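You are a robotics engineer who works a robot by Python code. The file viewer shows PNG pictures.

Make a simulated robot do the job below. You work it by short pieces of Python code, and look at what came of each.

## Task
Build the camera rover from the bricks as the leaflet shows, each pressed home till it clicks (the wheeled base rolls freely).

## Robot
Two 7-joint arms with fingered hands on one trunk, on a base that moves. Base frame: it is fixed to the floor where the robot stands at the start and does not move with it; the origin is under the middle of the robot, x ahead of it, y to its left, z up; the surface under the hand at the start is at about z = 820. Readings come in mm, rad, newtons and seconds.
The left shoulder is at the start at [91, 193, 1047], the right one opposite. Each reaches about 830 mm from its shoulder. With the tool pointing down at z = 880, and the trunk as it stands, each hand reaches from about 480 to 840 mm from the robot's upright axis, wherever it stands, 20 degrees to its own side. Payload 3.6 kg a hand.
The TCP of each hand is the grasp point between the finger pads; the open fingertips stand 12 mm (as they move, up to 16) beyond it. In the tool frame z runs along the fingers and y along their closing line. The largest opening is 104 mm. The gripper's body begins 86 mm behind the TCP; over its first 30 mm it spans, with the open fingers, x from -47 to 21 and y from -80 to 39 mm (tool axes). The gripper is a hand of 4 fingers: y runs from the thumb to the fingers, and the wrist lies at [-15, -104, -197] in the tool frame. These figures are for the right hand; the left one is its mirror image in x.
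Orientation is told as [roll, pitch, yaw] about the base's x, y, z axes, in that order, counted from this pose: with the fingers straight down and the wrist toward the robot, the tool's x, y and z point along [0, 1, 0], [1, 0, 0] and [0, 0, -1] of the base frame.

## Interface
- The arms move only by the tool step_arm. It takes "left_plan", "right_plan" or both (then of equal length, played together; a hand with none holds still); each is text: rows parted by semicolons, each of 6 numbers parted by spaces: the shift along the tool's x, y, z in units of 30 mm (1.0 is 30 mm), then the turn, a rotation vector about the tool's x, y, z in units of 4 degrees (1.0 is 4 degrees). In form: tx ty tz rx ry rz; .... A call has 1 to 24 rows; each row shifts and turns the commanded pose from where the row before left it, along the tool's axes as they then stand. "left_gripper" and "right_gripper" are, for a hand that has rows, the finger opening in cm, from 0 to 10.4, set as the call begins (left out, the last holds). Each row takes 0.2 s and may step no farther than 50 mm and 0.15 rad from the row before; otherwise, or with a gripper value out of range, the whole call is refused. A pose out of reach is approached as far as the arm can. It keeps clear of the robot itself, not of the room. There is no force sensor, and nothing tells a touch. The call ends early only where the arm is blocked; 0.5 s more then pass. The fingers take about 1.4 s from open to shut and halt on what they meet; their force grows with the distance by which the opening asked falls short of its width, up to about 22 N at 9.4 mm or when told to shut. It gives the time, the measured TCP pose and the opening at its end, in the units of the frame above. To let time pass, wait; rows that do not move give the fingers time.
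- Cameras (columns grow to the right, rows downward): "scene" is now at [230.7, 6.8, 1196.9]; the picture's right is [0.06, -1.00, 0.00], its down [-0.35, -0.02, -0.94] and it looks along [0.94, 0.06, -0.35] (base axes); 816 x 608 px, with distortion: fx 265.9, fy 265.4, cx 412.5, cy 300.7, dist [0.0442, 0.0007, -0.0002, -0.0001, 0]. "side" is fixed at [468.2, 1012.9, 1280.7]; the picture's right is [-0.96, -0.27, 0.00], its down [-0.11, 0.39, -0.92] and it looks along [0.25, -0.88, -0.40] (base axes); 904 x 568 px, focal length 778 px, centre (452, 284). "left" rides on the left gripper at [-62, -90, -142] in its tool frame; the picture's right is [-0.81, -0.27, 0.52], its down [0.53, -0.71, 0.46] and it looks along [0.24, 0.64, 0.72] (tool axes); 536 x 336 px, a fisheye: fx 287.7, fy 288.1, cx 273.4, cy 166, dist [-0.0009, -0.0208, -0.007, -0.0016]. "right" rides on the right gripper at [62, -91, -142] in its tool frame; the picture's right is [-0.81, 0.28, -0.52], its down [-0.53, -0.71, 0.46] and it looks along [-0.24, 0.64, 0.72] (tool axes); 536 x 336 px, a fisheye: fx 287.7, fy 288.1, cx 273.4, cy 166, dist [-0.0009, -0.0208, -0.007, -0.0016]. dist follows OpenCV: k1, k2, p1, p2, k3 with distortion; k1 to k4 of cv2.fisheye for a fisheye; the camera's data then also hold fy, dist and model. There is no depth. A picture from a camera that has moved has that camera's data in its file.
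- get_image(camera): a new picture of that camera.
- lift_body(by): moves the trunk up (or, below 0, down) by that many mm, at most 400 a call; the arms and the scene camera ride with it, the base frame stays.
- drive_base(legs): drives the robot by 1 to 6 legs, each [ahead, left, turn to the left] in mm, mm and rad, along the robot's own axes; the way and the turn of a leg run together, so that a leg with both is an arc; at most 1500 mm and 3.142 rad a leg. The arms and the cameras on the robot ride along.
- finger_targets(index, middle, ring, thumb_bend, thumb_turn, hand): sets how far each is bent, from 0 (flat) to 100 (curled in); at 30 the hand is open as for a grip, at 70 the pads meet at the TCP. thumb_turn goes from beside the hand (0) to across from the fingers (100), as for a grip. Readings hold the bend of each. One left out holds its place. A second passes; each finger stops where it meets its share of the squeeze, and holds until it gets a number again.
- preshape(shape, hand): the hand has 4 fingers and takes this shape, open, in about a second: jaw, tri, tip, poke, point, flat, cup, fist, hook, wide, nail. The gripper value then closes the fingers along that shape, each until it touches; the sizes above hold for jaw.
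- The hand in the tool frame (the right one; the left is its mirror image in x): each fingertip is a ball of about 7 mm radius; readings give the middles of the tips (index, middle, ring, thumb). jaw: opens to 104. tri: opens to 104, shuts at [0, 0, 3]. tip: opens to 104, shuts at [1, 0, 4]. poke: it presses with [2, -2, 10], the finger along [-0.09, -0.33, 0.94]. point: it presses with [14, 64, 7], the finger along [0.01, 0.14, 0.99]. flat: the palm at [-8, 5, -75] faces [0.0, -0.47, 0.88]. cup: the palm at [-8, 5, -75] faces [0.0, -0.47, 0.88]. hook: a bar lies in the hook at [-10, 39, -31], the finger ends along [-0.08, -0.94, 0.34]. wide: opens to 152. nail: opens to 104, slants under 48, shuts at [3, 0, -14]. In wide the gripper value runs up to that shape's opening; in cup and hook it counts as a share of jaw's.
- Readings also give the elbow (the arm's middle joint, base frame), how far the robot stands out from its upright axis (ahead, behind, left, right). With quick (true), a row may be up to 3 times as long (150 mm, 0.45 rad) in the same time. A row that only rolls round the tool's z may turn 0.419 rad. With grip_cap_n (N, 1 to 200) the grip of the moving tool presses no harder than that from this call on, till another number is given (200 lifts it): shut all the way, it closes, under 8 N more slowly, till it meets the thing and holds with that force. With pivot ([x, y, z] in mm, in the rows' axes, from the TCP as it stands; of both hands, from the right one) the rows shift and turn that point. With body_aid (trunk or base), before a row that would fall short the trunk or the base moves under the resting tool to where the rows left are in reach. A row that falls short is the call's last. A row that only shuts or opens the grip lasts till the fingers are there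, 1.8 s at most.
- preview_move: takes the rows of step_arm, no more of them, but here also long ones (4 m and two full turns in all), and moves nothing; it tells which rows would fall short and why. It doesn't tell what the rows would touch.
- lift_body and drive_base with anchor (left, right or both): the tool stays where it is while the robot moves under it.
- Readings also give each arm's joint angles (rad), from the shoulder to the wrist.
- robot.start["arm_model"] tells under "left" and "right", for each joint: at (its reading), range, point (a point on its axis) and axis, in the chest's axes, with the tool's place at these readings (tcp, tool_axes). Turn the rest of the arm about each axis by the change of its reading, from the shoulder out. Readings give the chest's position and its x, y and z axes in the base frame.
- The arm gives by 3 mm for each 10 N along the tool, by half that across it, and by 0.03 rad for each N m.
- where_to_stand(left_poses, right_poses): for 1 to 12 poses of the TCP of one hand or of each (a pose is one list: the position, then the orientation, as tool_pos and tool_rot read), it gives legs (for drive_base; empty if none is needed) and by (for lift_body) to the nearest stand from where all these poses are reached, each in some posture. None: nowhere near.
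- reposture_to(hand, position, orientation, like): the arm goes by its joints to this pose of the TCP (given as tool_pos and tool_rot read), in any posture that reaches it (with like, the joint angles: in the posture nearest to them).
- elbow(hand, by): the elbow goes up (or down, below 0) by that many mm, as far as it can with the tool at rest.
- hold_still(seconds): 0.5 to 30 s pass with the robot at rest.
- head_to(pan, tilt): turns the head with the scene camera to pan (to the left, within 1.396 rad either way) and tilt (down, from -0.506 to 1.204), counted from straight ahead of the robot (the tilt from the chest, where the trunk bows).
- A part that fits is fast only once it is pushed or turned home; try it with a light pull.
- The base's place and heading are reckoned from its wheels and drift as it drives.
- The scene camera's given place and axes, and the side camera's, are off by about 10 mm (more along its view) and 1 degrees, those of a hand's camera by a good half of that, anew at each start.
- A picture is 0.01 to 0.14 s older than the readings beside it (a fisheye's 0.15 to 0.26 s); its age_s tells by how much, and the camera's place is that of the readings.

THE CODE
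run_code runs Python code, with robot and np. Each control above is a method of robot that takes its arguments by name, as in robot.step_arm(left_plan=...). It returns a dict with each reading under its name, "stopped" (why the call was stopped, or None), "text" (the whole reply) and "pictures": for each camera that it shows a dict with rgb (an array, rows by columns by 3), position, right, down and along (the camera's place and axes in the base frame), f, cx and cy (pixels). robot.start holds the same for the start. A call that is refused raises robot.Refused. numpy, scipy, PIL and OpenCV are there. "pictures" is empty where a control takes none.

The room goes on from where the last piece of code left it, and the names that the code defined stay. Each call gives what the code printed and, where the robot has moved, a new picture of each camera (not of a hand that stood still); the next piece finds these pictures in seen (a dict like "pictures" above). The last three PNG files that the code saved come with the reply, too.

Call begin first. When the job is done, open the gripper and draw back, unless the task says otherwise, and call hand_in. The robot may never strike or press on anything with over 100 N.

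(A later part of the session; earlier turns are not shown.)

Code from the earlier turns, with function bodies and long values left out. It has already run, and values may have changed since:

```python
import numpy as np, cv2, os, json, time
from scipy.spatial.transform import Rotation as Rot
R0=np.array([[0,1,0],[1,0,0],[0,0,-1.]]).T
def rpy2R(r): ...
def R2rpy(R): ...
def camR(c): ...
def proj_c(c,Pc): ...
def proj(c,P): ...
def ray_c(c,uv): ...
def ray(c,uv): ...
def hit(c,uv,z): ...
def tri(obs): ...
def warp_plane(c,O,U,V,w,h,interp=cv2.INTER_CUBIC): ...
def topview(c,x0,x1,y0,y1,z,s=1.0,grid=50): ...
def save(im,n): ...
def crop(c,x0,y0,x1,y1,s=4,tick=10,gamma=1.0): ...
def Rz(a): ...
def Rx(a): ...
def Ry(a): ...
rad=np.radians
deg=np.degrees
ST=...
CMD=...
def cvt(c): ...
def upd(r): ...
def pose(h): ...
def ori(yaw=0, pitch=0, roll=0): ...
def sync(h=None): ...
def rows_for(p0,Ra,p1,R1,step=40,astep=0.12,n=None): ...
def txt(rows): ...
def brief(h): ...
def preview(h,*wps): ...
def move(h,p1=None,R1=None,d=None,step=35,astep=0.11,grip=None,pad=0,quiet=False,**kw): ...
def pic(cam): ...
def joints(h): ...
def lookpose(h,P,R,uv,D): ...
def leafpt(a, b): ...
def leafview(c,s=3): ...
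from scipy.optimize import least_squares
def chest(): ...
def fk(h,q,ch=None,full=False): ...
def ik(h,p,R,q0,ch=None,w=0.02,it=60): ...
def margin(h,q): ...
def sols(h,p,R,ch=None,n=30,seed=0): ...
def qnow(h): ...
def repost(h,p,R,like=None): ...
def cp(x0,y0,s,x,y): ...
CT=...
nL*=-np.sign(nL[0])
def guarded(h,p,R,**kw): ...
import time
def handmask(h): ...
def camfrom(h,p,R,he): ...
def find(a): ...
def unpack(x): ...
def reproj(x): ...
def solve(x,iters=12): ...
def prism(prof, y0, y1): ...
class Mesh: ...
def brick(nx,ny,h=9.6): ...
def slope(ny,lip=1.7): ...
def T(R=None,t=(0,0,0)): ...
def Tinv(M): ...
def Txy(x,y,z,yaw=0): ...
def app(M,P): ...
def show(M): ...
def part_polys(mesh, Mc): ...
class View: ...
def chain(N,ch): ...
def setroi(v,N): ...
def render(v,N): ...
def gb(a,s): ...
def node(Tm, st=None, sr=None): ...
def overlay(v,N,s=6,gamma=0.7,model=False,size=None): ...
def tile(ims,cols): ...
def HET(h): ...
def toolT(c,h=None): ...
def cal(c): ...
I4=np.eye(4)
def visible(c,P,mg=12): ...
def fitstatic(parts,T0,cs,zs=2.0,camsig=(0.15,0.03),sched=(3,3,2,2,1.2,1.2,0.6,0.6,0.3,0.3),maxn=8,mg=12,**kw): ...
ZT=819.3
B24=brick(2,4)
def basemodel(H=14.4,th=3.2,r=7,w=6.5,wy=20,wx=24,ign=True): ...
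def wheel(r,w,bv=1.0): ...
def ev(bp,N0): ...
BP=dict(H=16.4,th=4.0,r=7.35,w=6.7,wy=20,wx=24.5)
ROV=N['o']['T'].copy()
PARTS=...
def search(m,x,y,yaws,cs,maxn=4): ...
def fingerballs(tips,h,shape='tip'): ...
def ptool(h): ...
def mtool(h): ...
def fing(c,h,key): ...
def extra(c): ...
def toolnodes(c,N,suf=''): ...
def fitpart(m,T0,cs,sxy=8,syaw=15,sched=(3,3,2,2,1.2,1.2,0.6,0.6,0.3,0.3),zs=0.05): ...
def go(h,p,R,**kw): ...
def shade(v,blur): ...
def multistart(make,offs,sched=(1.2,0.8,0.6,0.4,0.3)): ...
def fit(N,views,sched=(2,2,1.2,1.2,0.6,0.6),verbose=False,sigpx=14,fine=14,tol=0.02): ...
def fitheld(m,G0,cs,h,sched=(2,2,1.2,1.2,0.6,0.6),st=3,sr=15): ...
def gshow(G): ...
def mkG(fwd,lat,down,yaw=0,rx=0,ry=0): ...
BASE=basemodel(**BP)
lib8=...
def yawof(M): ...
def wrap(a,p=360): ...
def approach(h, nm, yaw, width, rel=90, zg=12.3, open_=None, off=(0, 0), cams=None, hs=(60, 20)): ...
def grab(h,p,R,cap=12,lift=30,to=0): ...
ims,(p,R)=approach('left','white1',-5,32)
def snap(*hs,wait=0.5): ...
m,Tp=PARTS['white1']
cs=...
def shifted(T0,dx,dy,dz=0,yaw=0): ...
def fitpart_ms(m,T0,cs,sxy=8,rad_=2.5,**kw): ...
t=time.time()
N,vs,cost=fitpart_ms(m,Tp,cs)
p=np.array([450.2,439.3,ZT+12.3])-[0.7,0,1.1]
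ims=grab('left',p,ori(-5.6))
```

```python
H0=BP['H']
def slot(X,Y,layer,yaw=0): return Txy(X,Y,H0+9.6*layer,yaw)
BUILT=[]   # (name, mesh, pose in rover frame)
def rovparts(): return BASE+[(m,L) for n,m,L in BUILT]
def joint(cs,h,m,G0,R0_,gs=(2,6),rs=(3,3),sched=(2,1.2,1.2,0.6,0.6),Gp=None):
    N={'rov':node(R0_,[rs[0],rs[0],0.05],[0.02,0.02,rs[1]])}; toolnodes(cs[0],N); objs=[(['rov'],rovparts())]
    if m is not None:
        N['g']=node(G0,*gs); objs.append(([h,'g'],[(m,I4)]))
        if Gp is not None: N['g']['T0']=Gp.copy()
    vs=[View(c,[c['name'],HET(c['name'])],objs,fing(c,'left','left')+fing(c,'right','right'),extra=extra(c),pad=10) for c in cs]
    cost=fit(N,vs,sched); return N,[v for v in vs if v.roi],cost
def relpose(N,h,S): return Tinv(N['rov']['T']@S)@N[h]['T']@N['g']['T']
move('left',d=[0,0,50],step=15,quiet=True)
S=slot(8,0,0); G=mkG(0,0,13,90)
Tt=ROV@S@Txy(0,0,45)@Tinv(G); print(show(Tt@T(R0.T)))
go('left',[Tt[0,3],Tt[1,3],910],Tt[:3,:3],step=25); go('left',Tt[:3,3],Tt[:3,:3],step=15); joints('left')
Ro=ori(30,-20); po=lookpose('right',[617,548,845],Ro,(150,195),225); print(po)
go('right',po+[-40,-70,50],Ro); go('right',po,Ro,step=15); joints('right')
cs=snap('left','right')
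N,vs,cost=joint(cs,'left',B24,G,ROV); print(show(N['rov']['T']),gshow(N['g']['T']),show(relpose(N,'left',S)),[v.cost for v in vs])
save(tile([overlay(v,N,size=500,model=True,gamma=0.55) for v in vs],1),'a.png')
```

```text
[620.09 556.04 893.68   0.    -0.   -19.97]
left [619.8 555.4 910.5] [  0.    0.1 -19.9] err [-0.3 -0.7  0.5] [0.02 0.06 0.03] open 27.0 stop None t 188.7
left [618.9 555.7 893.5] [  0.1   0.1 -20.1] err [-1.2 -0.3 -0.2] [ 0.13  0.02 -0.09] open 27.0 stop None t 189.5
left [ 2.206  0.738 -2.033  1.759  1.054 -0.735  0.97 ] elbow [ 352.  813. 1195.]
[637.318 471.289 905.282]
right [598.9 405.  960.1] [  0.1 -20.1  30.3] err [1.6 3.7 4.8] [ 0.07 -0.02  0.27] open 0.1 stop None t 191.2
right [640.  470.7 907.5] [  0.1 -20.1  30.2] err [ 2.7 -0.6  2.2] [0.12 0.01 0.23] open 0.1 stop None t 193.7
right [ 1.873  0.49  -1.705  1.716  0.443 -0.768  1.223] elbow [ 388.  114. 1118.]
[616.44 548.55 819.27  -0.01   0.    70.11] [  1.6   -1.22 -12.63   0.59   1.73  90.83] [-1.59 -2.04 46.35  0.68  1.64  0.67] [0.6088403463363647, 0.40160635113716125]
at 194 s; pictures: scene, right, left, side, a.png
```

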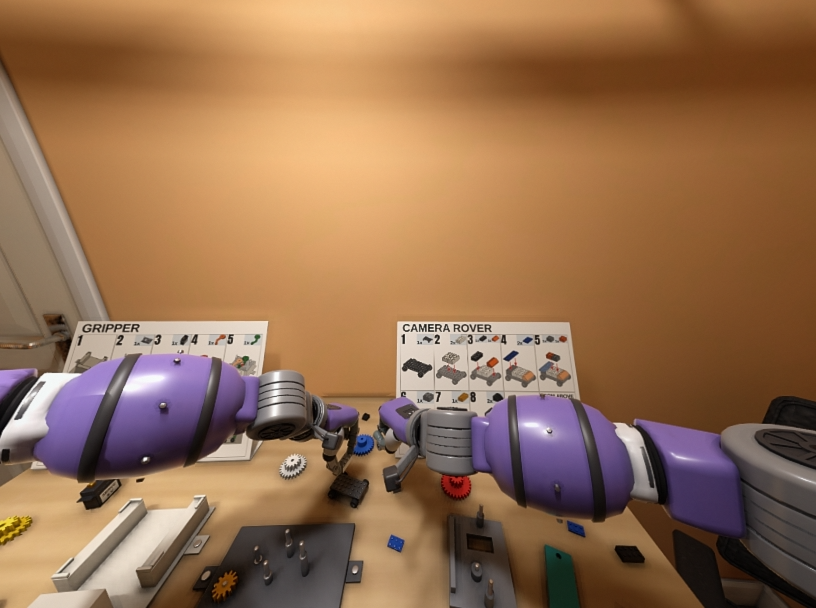

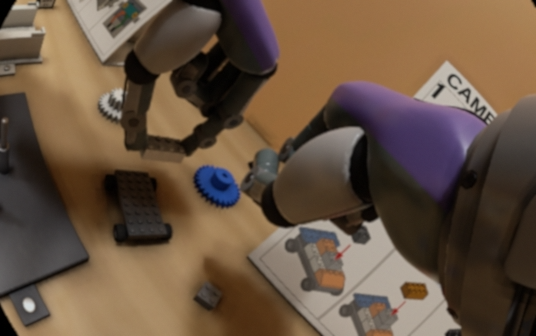

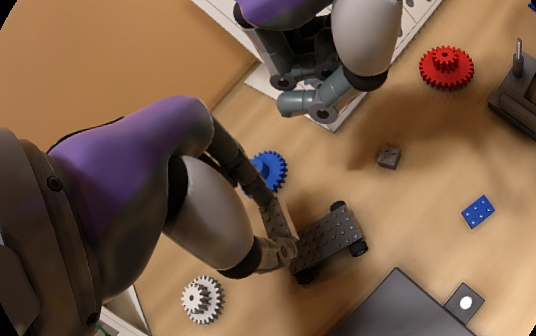

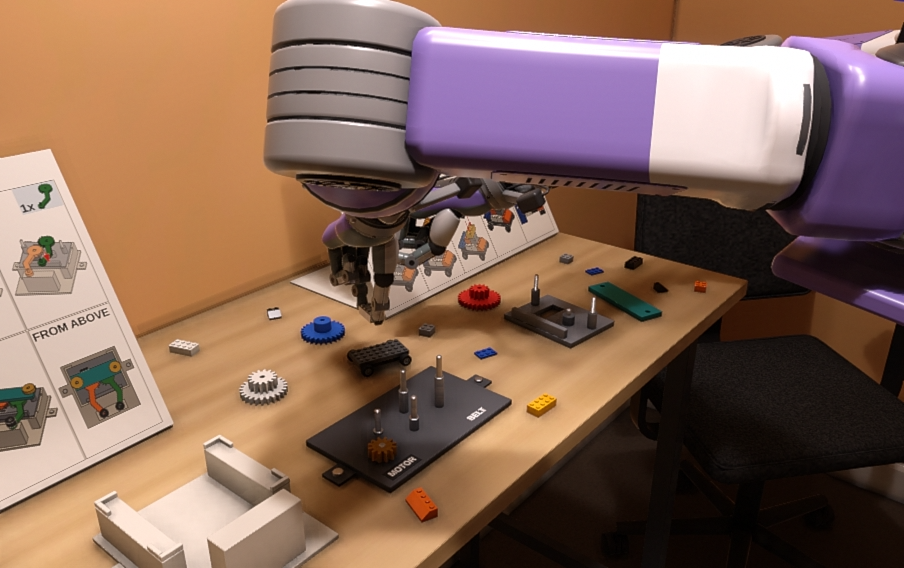

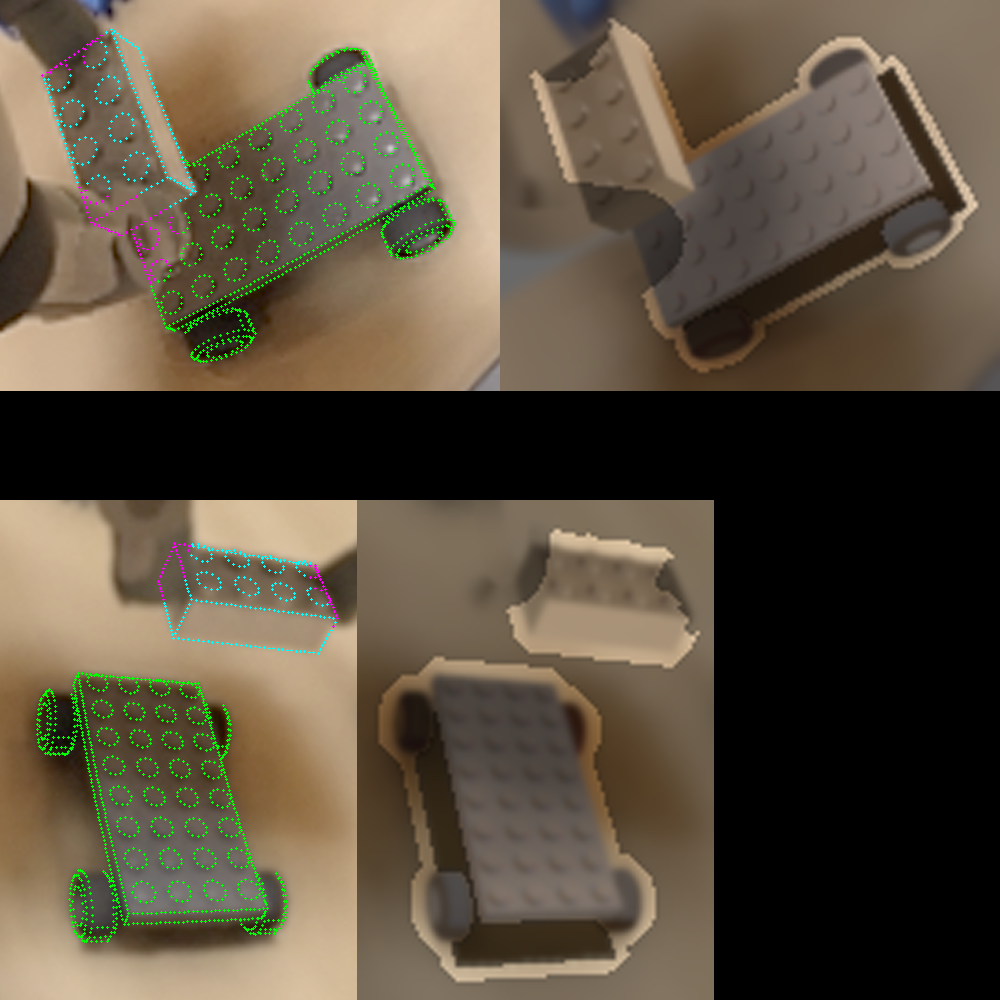

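```python
lib9=r'''
JOB={}
def startjob(h,nm,m,G,S):
    JOB.clear(); JOB.update(h=h,nm=nm,m=m,G=G.copy(),S=S,Gs=[],hist=[])
def measure(cams=('left','right'),ms=False,gs=(1.5,3),rs=(2,2),cs=None,quiet=False):
    global ROV
    h=JOB['h']; cs=cs or snap(*cams); G=JOB['G']
    res=[joint(cs,h,JOB['m'],G,ROV,gs,rs,sched=(1.5,1.0,0.6))]
    if ms:
        res.append(joint(cs,h,JOB['m'],G,ROV,gs,rs,sched=(3,2,2,1.2,1.2,0.6)))
        for o in np.array([[1,0,0],[-1,0,0],[0,1,0],[0,-1,0],[0,0,1],[0,0,-1]])*1.5:
            res.append(joint(cs,h,JOB['m'],shifted(G,*o),ROV,gs,rs,sched=(1.0,0.6),Gp=G))
    res.sort(key=lambda a:a[2]); N,vs,cost=res[0]
    if ms and not quiet: print('  starts',[round(r[2],3) for r in res])
    ROV=N['rov']['T'].copy(); JOB['G']=N['g']['T'].copy(); JOB['Gs'].append(JOB['G']); JOB.update(N=N,vs=vs,cs=cs,rel=relpose(N,h,JOB['S']))
    JOB['hist'].append((cs,N))
    if not quiet: print('rel',show(JOB['rel']),'G',gshow(JOB['G']),'rov',show(ROV)[[0,1,5]],'e',(N[h]['T'][:3,3]-CMD[h][0]).round(1),'cost',[round(v.cost,2) for v in vs])
    return JOB['rel']
def correct(dz,off=(0,0),rot=1.0,step=6,tilt=(0,0),gain=1.0,yaw=0):
    h=JOB['h']; N=JOB['N']; Wb=N[h]['T']@N['g']['T']; Wt=ROV@JOB['S']@T(Rx(rad(tilt[0]))@Ry(rad(tilt[1]))@Rz(rad(yaw)),(off[0],off[1],dz))
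    dR=Rot.from_rotvec(rot*Rot.from_matrix(Wt[:3,:3]@Wb[:3,:3].T).as_rotvec()).as_matrix()
    dp=(Wt[:3,3]-Wb[:3,3])*[gain,gain,1]; arm=N[h]['T'][:3,3]-Wb[:3,3]
    p,R=CMD[h]; move(h,p+dp+(dR@arm-arm),dR@R,step=step,pad=1,quiet=True)
def viewjob(n='a.png',size=480,model=False,raw=True,gamma=0.55):
    ims=[]
    for v in JOB['vs']:
        ims.append(overlay(v,JOB['N'],size=size,gamma=gamma,model=model))
        if raw:
            x0,y0,x1,y1=v.roi; ims.append(crop(v.c,x0-0.5,y0-0.5,x1-0.5,y1-0.5,size/max(x1-x0,y1-y0),0,gamma))
    hh=max(i.shape[0] for i in ims); save(np.hstack([np.pad(i,((0,hh-i.shape[0]),(0,0),(0,0))) for i in ims]),n)
'''
open('lib9.py','w').write(lib9); exec(lib9)
ROV=N['rov']['T'].copy(); startjob('left','white1',B24,N['g']['T'],S); t=time.time()
measure(cs=cs); correct(20,rot=0.7); measure(); correct(8,rot=0.7); measure(ms=True); correct(4,rot=0.5,step=2); measure(); print(time.time()-t)
viewjob()
```

```text
rel [-1.6  -2.06 46.34  0.62  1.72  0.64] G [  1.62  -1.22 -12.64   0.53   1.81  90.8 ] rov [616.41 548.55  70.11] e [-0.7 -0.5  1. ] cost [0.61, 0.4]
rel [ 1.75 -0.5  19.08  1.11  0.18 -0.24] G [  1.49  -1.19 -12.76   1.2    1.33  90.59] rov [615.81 548.73  70.33] e [-0.1  1.1  0.2] cost [0.64, 0.37]
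  starts [np.float64(0.588), np.float64(0.588), np.float64(0.588), np.float64(0.589), np.float64(0.589), np.float64(0.589), np.float64(0.589), np.float64(0.591)]
rel [-0.63 -0.64  6.74 -1.02  2.42 -3.27] G [  1.9   -0.44 -12.76  -0.14   3.62  87.62] rov [616.1  548.3   70.33] e [-0.  -0.6 -1.1] cost [0.72, 0.46]
rel [ 0.43 -0.28  4.12 -1.34  5.7  -1.  ] G [  2.14  -0.61 -13.25  -0.96   8.2   87.87] rov [616.6  548.76  70.04] e [ 0.7  0.3 -0.5] cost [0.69, 0.41]
60.47148656845093
at 199 s; pictures: scene, left, side, a.png
```

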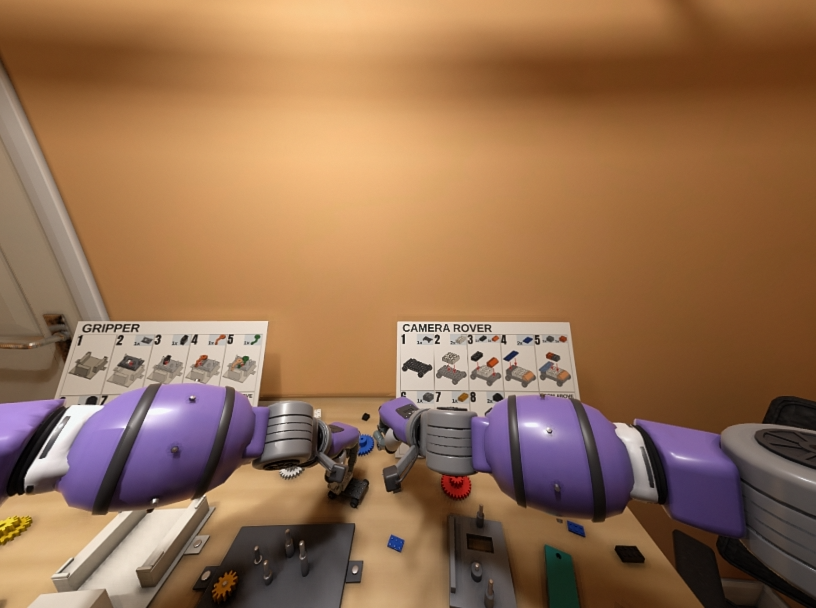

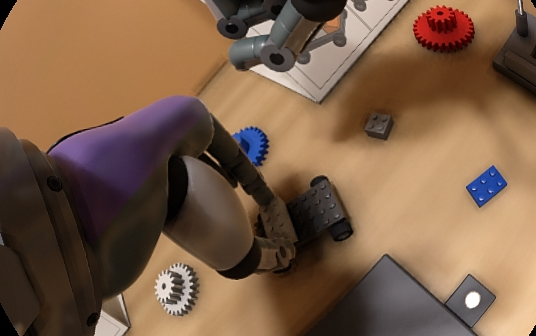

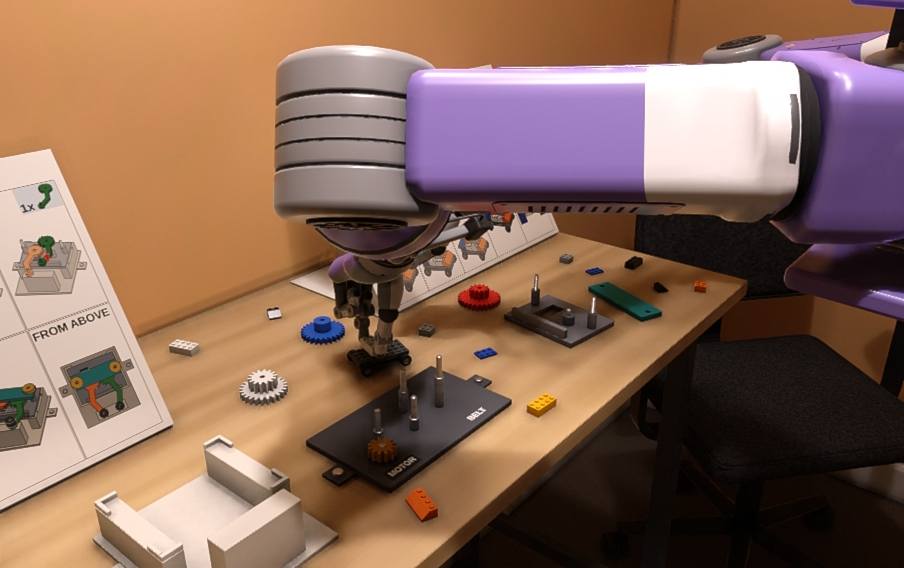

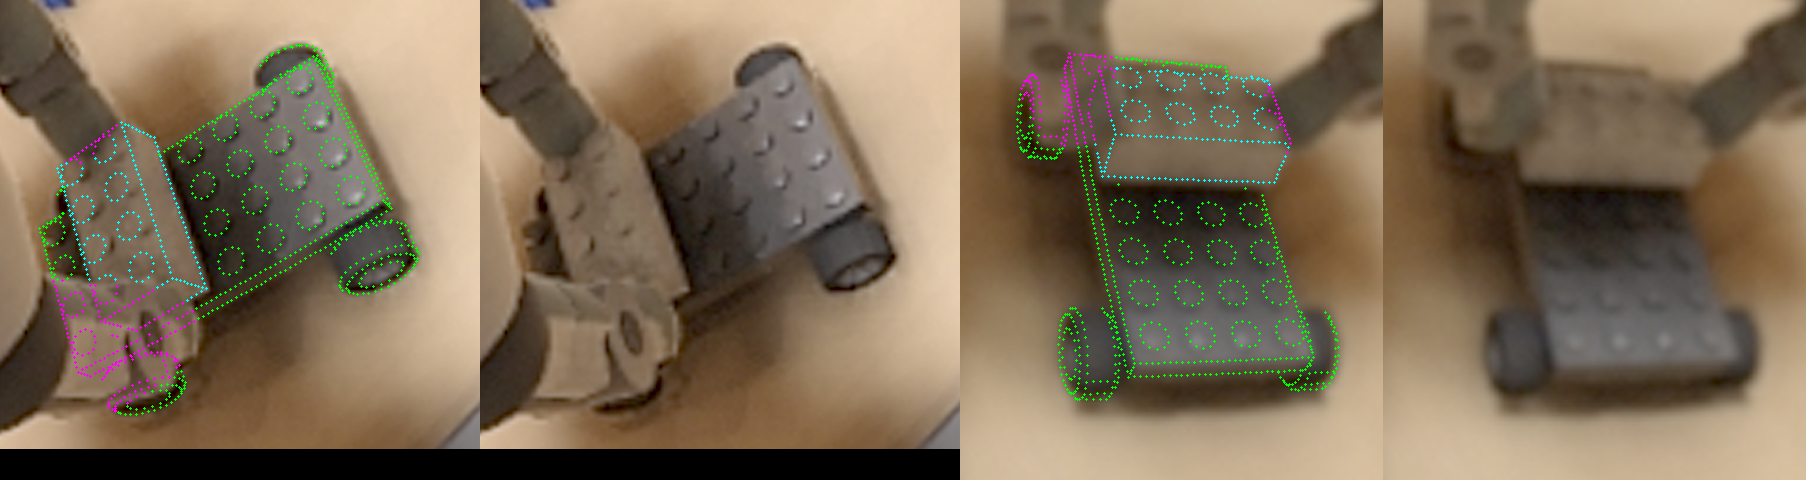

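```python
Gm=JOB['Gs'][0].copy(); Gm[:3,3]=(JOB['Gs'][0][:3,3]+JOB['Gs'][1][:3,3])/2; Gm[:3,:3]=Rot.from_matrix([g[:3,:3] for g in JOB['Gs'][:2]]).mean().as_matrix()
def enh(im,lo=1,hi=99):
    f=im.astype(float); a,b=np.percentile(f,[lo,hi]); return (255*np.clip((f-a)/(b-a),0,1)**0.7).astype(np.uint8)
def drawmodel(im,c,Mc,m,x0,y0,s,col=(0,255,255),studs=True):
    for vv,n,k in part_polys(m,Mc):
        if k>m.nb or (k==m.nb and not studs): continue
        P=[]
        for a,b in zip(vv,np.roll(vv,-1,0)):
            nn=max(1,int(np.linalg.norm(b-a)/1.2)); P+=[a+(b-a)*t/nn for t in range(nn)]
        for a,b in (proj_c(c,app(Mc,np.array(P)))-[x0,y0])*s: cv2.circle(im,(int(round(a)),int(round(b))),1,col,-1)
    return im
ims=[];ims2=[]
for cs_,N_ in JOB['hist']:
    im=enh(crop(cs_[0],250,185,310,255,7,0)); ims2.append(im.copy()); ims.append(drawmodel(im,cs_[0],Tinv(HET('left'))@Gm,B24,250,185,7))
save(tile(ims+ims2,4),'a.png')
a=snap('left',wait=0)[0]['rgb'].astype(float); b=snap('left',wait=0)[0]['rgb'].astype(float); print((a-b)[190:250,260:300].std())
a=snap('right',wait=0)[0]['rgb'].astype(float); b=snap('right',wait=0)[0]['rgb'].astype(float); print((a-b)[170:230,130:180].std())
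```

```text
1.085093219739526
1.4106523795047696
at 199 s; pictures: a.png
```

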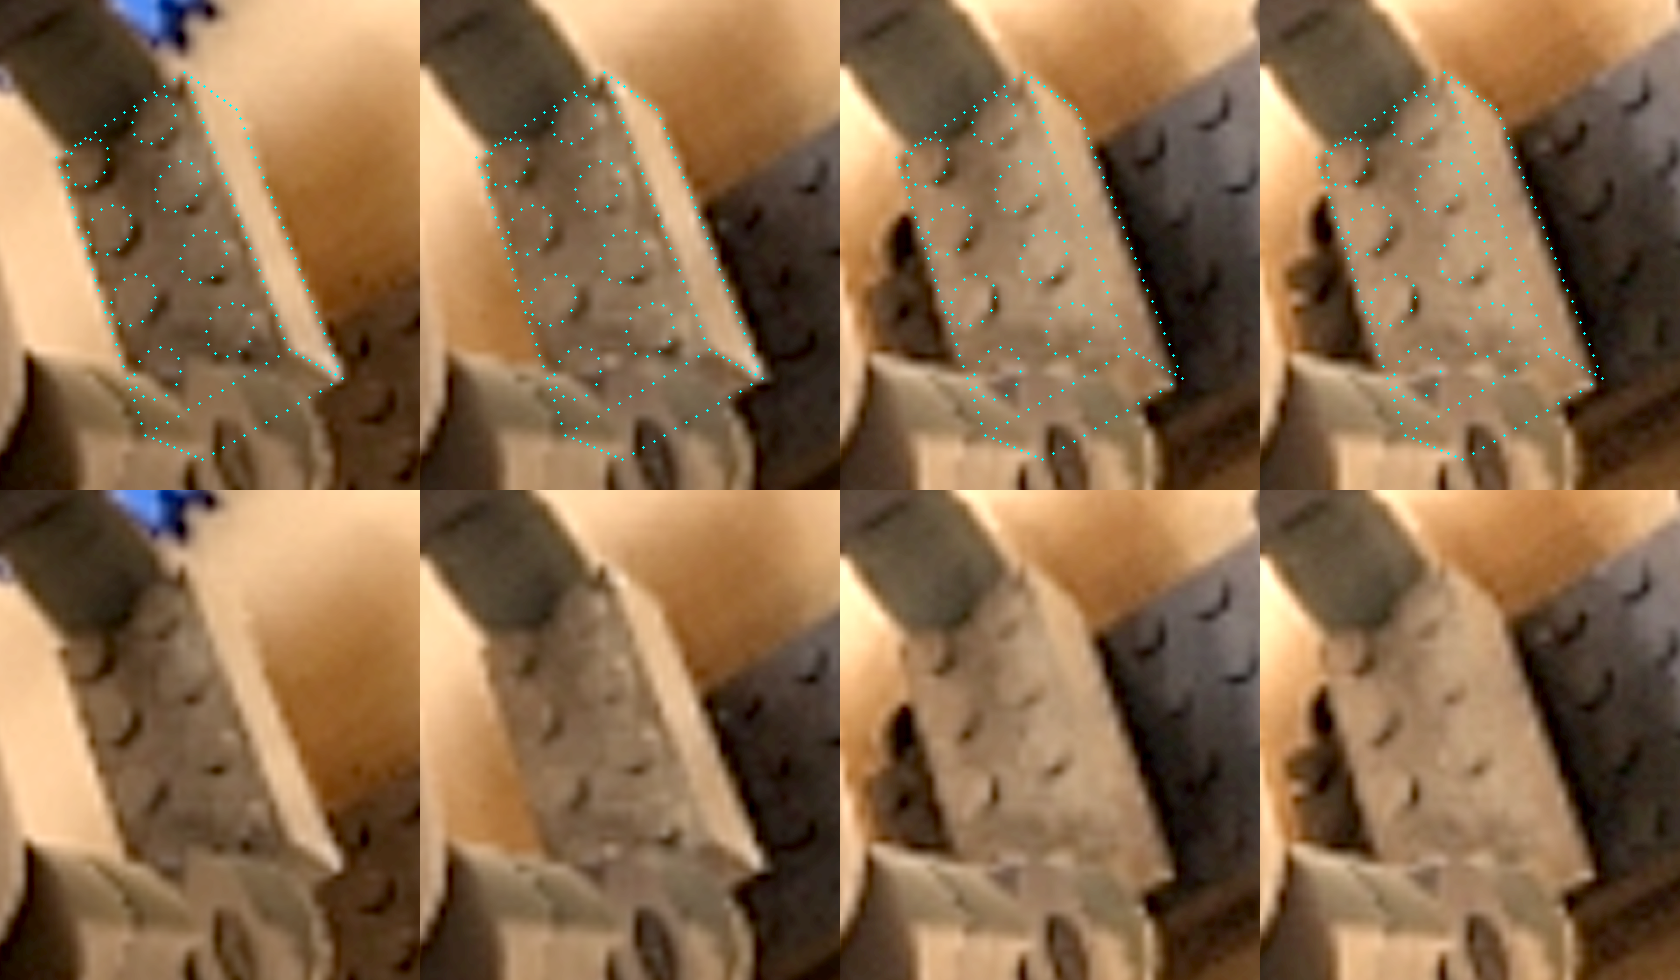

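```python
def joint(cs,h,m,G0,R0_,gs=(2,6),rs=(3,3),sched=(2,1.2,1.2,0.6,0.6),Gp=None,fine=10):
    N={'rov':node(R0_,[rs[0],rs[0],0.05],[0.02,0.02,rs[1]])}; toolnodes(cs[0],N); objs=[(['rov'],rovparts())]
    if m is not None:
        N['g']=node(G0,*gs); objs.append(([h,'g'],[(m,I4)]))
        if Gp is not None: N['g']['T0']=Gp.copy()
    vs=[View(c,[c['name'],HET(c['name'])],objs,fing(c,'left','left')+fing(c,'right','right'),extra=extra(c),pad=8,S=3) for c in cs]
    cost=fit(N,vs,sched,fine=fine); return N,[v for v in vs if v.roi],cost
TIGHT=(0.4,np.array([0.4,0.15,1.5]))
def measure(cams=('left','right'),ms=False,gs=None,rs=(2,2),cs=None,quiet=False,sched=(1.5,1.0,0.6)):
    global ROV
    h=JOB['h']; cs=cs or snap(*cams); G=JOB['G']; Gp=JOB.get('Gref',G); gs=gs or (TIGHT if 'Gref' in JOB else (1.5,3))
    res=[joint(cs,h,JOB['m'],G,ROV,gs,rs,sched=sched,Gp=Gp)]
    if ms:
        res.append(joint(cs,h,JOB['m'],G,ROV,gs,rs,sched=(3,2,2,1.2,1.2,0.6),Gp=Gp))
        for o in np.array([[1,0,0],[-1,0,0],[0,1,0],[0,-1,0]])*1.5:
            res.append(joint(cs,h,JOB['m'],shifted(G,*o),ROV,gs,rs,sched=(1.0,0.6),Gp=Gp))
    res.sort(key=lambda a:a[2]); N,vs,cost=res[0]
    if ms and not quiet: print('  starts',[round(float(r[2]),3) for r in res])
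    ROV=N['rov']['T'].copy(); JOB['G']=N['g']['T'].copy(); JOB['Gs'].append(JOB['G']); JOB.update(N=N,vs=vs,cs=cs,rel=relpose(N,h,JOB['S']))
    JOB['hist'].append((cs,N))
    if not quiet: print('rel',show(JOB['rel']),'G',gshow(JOB['G']),'rov',show(ROV)[[0,1,5]],'e',(N[h]['T'][:3,3]-CMD[h][0]).round(1),'cost',[round(v.cost,2) for v in vs])
    return JOB['rel']
JOB['Gref']=Gm; JOB['G']=Gm.copy(); t=time.time()
measure(); print(time.time()-t, JOB['N']['g']['sd']); measure(); print(ST['left_fingertips'],ST['left_opening']); brief('left')
viewjob()
```

```text
rel [-0.06 -0.13  4.78  0.38 -0.9   1.11] G [  1.66  -1.1  -12.48   0.86   1.57  90.31] rov [616.41 548.9   70.41] e [ 0.8  0.4 -0.6] cost [0.71, 0.4]
6.933915138244629 [0.162 0.225 0.293 0.377 0.149 0.592]
rel [-0.03 -0.05  4.85  0.39 -0.89  1.12] G [  1.65  -1.08 -12.49   0.87   1.58  90.27] rov [616.43 548.9   70.36] e [ 0.8  0.4 -0.5] cost [0.66, 0.41]
[[0.0, 22.7, 3.8], [8.0, -1.5, -59.1], [25.1, -3.4, -66.2], [-0.3, -20.3, 3.1]] 24.3
left [617.4 557.8 852.5] [  2.5  -0.5 -18.8] err [ 0.5  0.8 -1. ] [-0.03  0.23 -0.16] open 24.3 stop None t 200.3
at 200 s; pictures: scene, side, a.png
```

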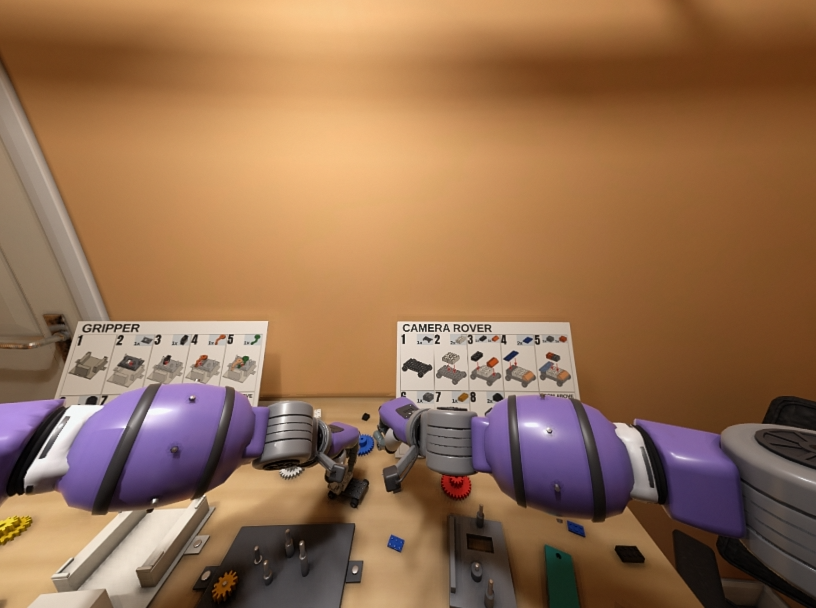

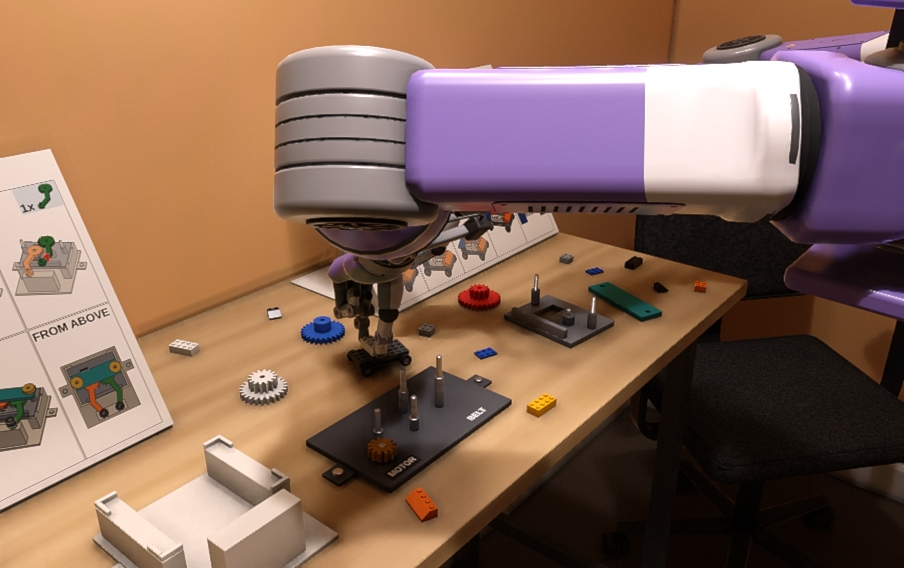

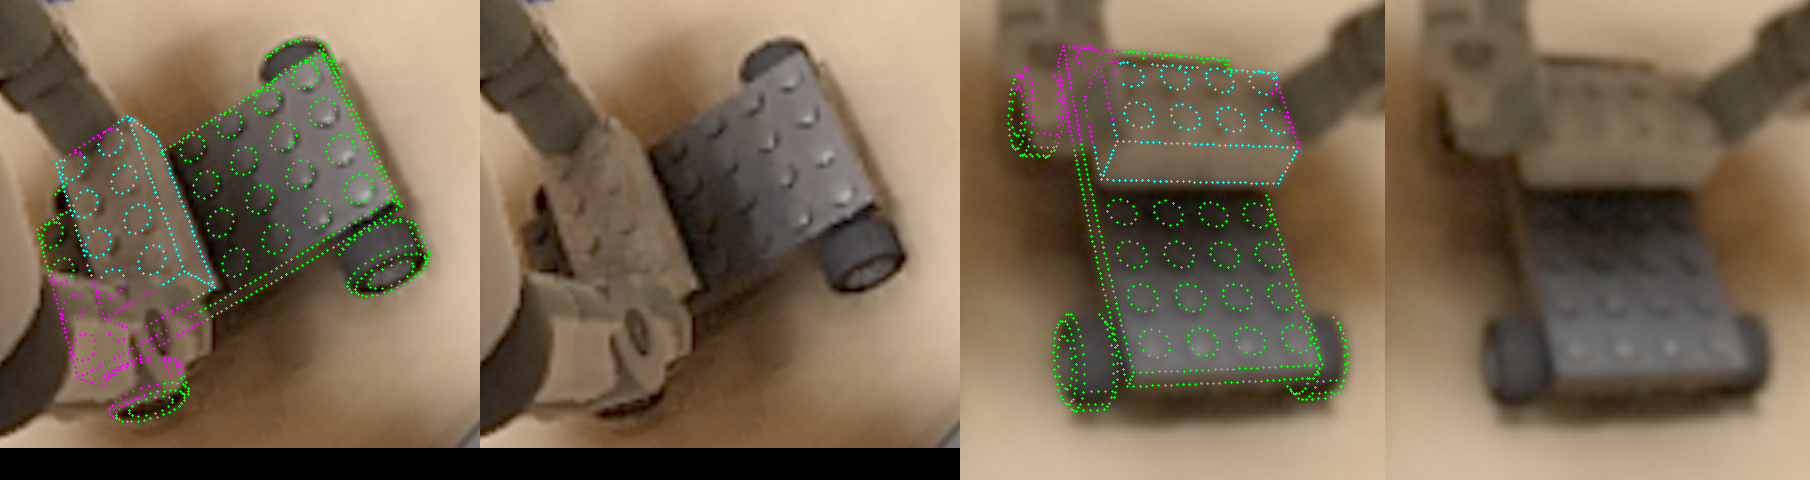

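```python
correct(2.5,rot=0.4,step=1); measure()
correct(1.0,rot=0.0,step=0.5,gain=0.7); measure()
move('left',d=[0,0,-1.2],step=0.4,pad=1,quiet=True); measure()
viewjob()
```

```text
rel [ 0.55 -1.06  3.48  0.33 -0.62 -0.51] G [  1.56  -0.65 -12.35   0.87   1.58  89.1 ] rov [616.17 548.44  70.36] e [ 1.7 -0.3  0.3] cost [0.71, 0.42]
rel [ 0.64 -0.77  1.47  0.16 -0.58  0.4 ] G [  1.74  -0.88 -12.48   0.89   1.57  89.78] rov [615.61 547.01  70.09] e [ 1.6 -1.2  0.9] cost [0.68, 0.39]
rel [ 1.03 -0.79  1.36  0.05 -0.58  1.33] G [  1.95  -1.19 -12.48   0.81   1.57  90.87] rov [615.98 547.99  70.25] e [2.  0.5 2. ] cost [0.72, 0.42]
at 206 s; pictures: scene, left, side, a.png
```

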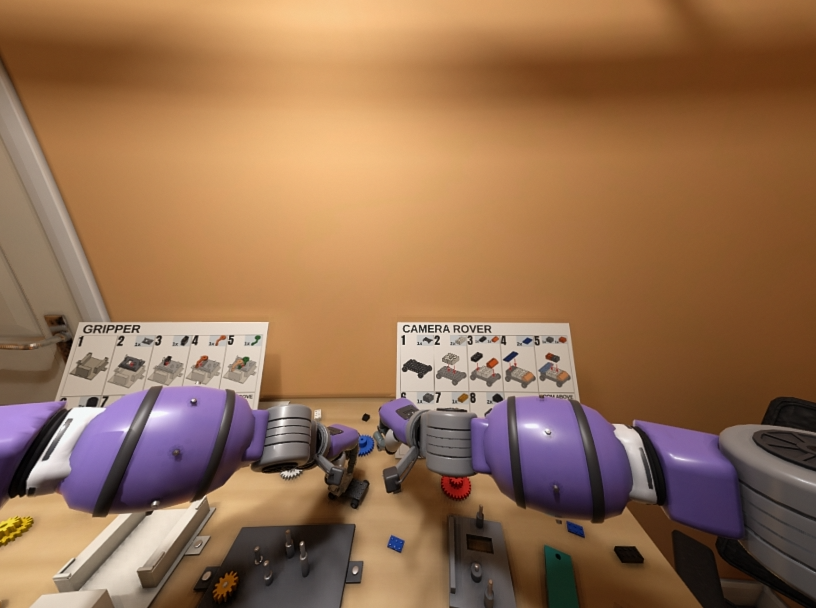

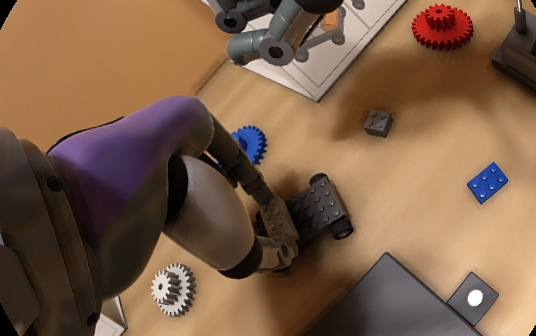

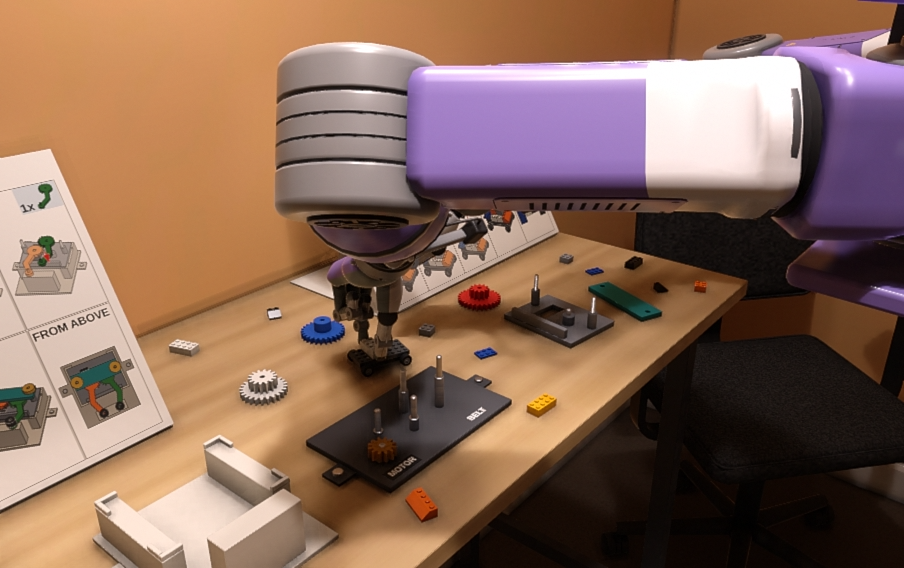

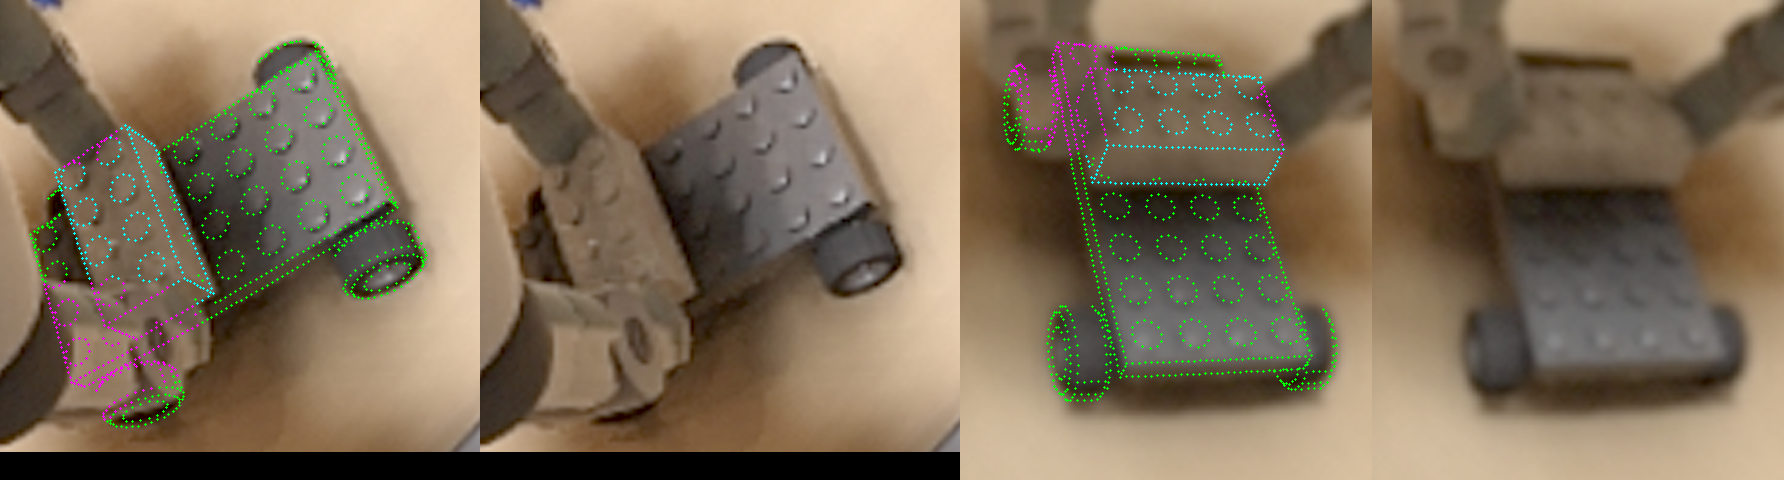

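```python
lib10=r'''
def gray(c): return cv2.cvtColor(c['rgb'],cv2.COLOR_RGB2GRAY)
class Tracker:
    # motion of a hand camera against the still scene, from a reference picture
    def __init__(s,c,Ttool,excl=()):
        s.h=c['name']; s.T0=Ttool@HET(s.h); s.g=gray(c); s.c=c
        m=handmask(s.h).copy()
        if s.h=='left': m[150:300,200:320]=0
        else: m[150:320,215:330]=0
        for x0,y0,x1,y1 in excl: m[y0:y1,x0:x1]=0
        pts=cv2.goodFeaturesToTrack(s.g,250,0.01,6,mask=cv2.erode(m,np.ones((9,9),np.uint8))).reshape(-1,2)
        d=ray_c(c,pts)@s.T0[:3,:3].T; o=s.T0[:3,3]
        t=(ZT+6-o[2])/np.minimum(d[:,2],-1e-3); tl=((CT['BL']-o)@nL)/(d@nL); Pl=o+d*tl[:,None]
        onl=(tl>0)&(tl<t)&(Pl[:,1]<468)&(Pl[:,1]>58); t=np.where(onl,tl,t); ok=t<700
        s.pts=pts[ok].astype(np.float32); s.P=(o+d*t[:,None])[ok]
    def __call__(s,c):
        p,st,er=cv2.calcOpticalFlowPyrLK(s.g,gray(c),s.pts,None,winSize=(13,13),maxLevel=2,criteria=(3,40,0.003)); ok=st.ravel()>0
        Tt0=s.T0@Tinv(HET(s.h))
        def Tof(x): return T(Rot.from_rotvec(x[3:]/200).as_matrix()@Tt0[:3,:3],Tt0[:3,3]+x[:3])
        f=lambda x:(proj_c(c,app(Tinv(Tof(x)@HET(s.h)),s.P[ok]))-p[ok]).ravel()
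        r=least_squares(f,np.zeros(6),loss='cauchy',f_scale=0.15); s.res=np.median(np.abs(r.fun)); s.x=np.r_[r.x[:3],deg(r.x[3:]/200)]
        return Tof(r.x)
'''
open('lib10.py','w').write(lib10); exec(lib10)
move('left',d=[0,0,6],step=1.5,pad=1,quiet=True)
c=snap('left')[0]; tk=Tracker(c,mtool('left'),excl=[(190,0,345,85),(300,165,365,250)]); p0=CMD['left'][0].copy(); m0=pose('left')[0]; print(len(tk.pts))
def rep(tag):
    c=snap('left')[0]; tk(c); print(tag,'cmd',(CMD['left'][0]-p0).round(2),'true',tk.x[:3].round(2),'rot',tk.x[3:].round(2),'dev',(tk.x[:3]-CMD['left'][0]+p0).round(2),'meas',(pose('left')[0]-m0).round(1),round(tk.res,2),np.round(ST['chest position'],1))
rep('still'); upd(robot.hold_still(seconds=3)); rep('still')
move('left',quiet=True); rep('zero'); move('left',quiet=True,pad=4); rep('zero')
for d in [(0.5,0,0)]*3+[(-0.5,0,0)]*3+[(0,0.5,0)]*3+[(0,-0.5,0)]*3+[(0,0,-0.5)]*3+[(0,0,0.5)]*3:
    move('left',d=d,quiet=True,pad=1); rep('step')
```

```text
101
still cmd [0. 0. 0.] true [ 0.07 -0.06  0.08] rot [-0.01 -0.03 -0.  ] dev [ 0.07 -0.06  0.08] meas [ 0.  -0.1  0. ] 0.14 [ 251.9  359.7 1185.7]
still cmd [0. 0. 0.] true [ 0.07 -0.04 -0.02] rot [ 0.01  0.01 -0.01] dev [ 0.07 -0.04 -0.02] meas [0. 0. 0.] 0.05 [ 251.9  359.7 1185.7]
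zero cmd [0. 0. 0.] true [ 0.07 -0.03 -0.01] rot [ 0.    0.01 -0.  ] dev [ 0.07 -0.03 -0.01] meas [0. 0. 0.] 0.03 [ 251.9  359.7 1185.7]
zero cmd [0. 0. 0.] true [ 0.05 -0.03  0.01] rot [-0.   -0.02 -0.  ] dev [ 0.05 -0.03  0.01] meas [0. 0. 0.] 0.07 [ 251.9  359.7 1185.7]
step cmd [0.5 0.  0. ] true [ 0.07 -0.03  0.  ] rot [ 0.01  0.01 -0.  ] dev [-0.43 -0.03  0.  ] meas [0. 0. 0.] 0.02 [ 251.9  359.7 1185.7]
step cmd [1. 0. 0.] true [ 1.02 -0.1  -0.01] rot [-0.   -0.03 -0.02] dev [ 0.02 -0.1  -0.01] meas [ 0.2 -0.1  0.6] 0.06 [ 251.9  359.7 1185.7]
step cmd [1.5 0.  0. ] true [ 2.01 -0.14  1.03] rot [-0.01 -0.06 -0.02] dev [ 0.51 -0.14  1.03] meas [ 2.  -0.6  0.7] 0.07 [ 251.9  359.7 1185.7]
step cmd [1. 0. 0.] true [ 1.99 -0.1   1.  ] rot [ 0.   -0.02 -0.02] dev [ 0.99 -0.1   1.  ] meas [ 2.  -0.6  0.6] 0.09 [ 251.9  359.7 1185.7]
step cmd [0.5 0.  0. ] true [ 0.13 -1.1  -0.03] rot [-0.    0.01 -0.01] dev [-0.37 -1.1  -0.03] meas [-0.  -0.9  0.2] 0.05 [ 251.9  359.7 1185.7]
step cmd [0. 0. 0.] true [ 0.1  -1.17 -0.01] rot [-0.01  0.01 -0.01] dev [ 0.1  -1.17 -0.01] meas [-0.1 -0.9  0.2] 0.12 [ 251.9  359.7 1185.7]
step cmd [0.  0.5 0. ] true [ 0.11 -0.12 -0.07] rot [-0.    0.03 -0.  ] dev [ 0.11 -0.62 -0.07] meas [-0.4 -0.2  0.1] 0.04 [ 251.9  359.7 1185.7]
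step cmd [0. 1. 0.] true [ 0.04  0.88 -0.02] rot [-0.02 -0.06 -0.  ] dev [ 0.04 -0.12 -0.02] meas [ 0.2  1.  -0.2] 0.1 [ 251.9  359.7 1185.7]
step cmd [0.  1.5 0. ] true [ 0.08  0.85 -0.06] rot [ 0.    0.   -0.01] dev [ 0.08 -0.65 -0.06] meas [ 0.1  0.9 -0.2] 0.06 [ 251.9  359.7 1185.7]
step cmd [0. 1. 0.] true [ 0.06  0.85 -0.05] rot [ 0.01 -0.03 -0.01] dev [ 0.06 -0.15 -0.05] meas [ 0.1  0.9 -0.2] 0.05 [ 251.9  359.7 1185.7]
step cmd [0.  0.5 0. ] true [ 0.07 -0.21 -0.13] rot [ 0.    0.   -0.03] dev [ 0.07 -0.71 -0.13] meas [-0.1 -0.9  0.6] 0.07 [ 251.9  359.7 1185.7]
step cmd [0. 0. 0.] true [-0.93 -0.11 -0.12] rot [ 0.01  0.04 -0.  ] dev [-0.93 -0.11 -0.12] meas [-1.2 -1.2 -0.3] 0.06 [ 251.9  359.7 1185.7]
step cmd [ 0.   0.  -0.5] true [-0.88 -0.18 -0.1 ] rot [ 0.02  0.1  -0.02] dev [-0.88 -0.18  0.4 ] meas [-1.2 -1.3 -0.2] 0.09 [ 251.9  359.7 1185.7]
step cmd [ 0.  0. -1.] true [ 0.05 -0.28 -0.14] rot [ 0.    0.02 -0.02] dev [ 0.05 -0.28  0.86] meas [-0.2 -0.1 -0.8] 0.08 [ 251.9  359.7 1185.7]
step cmd [ 0.   0.  -1.5] true [ 0.05 -0.2  -0.12] rot [-0.01 -0.04 -0.01] dev [ 0.05 -0.2   1.38] meas [-0.2 -0.1 -0.8] 0.05 [ 251.9  359.7 1185.7]
step cmd [ 0.  0. -1.] true [ 0.07 -0.22 -0.14] rot [ 0.01  0.04 -0.02] dev [ 0.07 -0.22  0.86] meas [-0.2 -0.1 -0.8] 0.12 [ 251.9  359.7 1185.7]
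step cmd [ 0.   0.  -0.5] true [ 0.05 -0.22 -0.11] rot [-0.01 -0.04 -0.01] dev [ 0.05 -0.22  0.39] meas [-0.2 -0.1 -0.8] 0.05 [ 251.9  359.7 1185.7]
step cmd [0. 0. 0.] true [ 0.07 -0.22 -0.14] rot [ 0.01  0.01 -0.02] dev [ 0.07 -0.22 -0.14] meas [-0.2 -0.1 -0.8] 0.09 [ 251.9  359.7 1185.7]
at 232 s; pictures: scene, left, side
```

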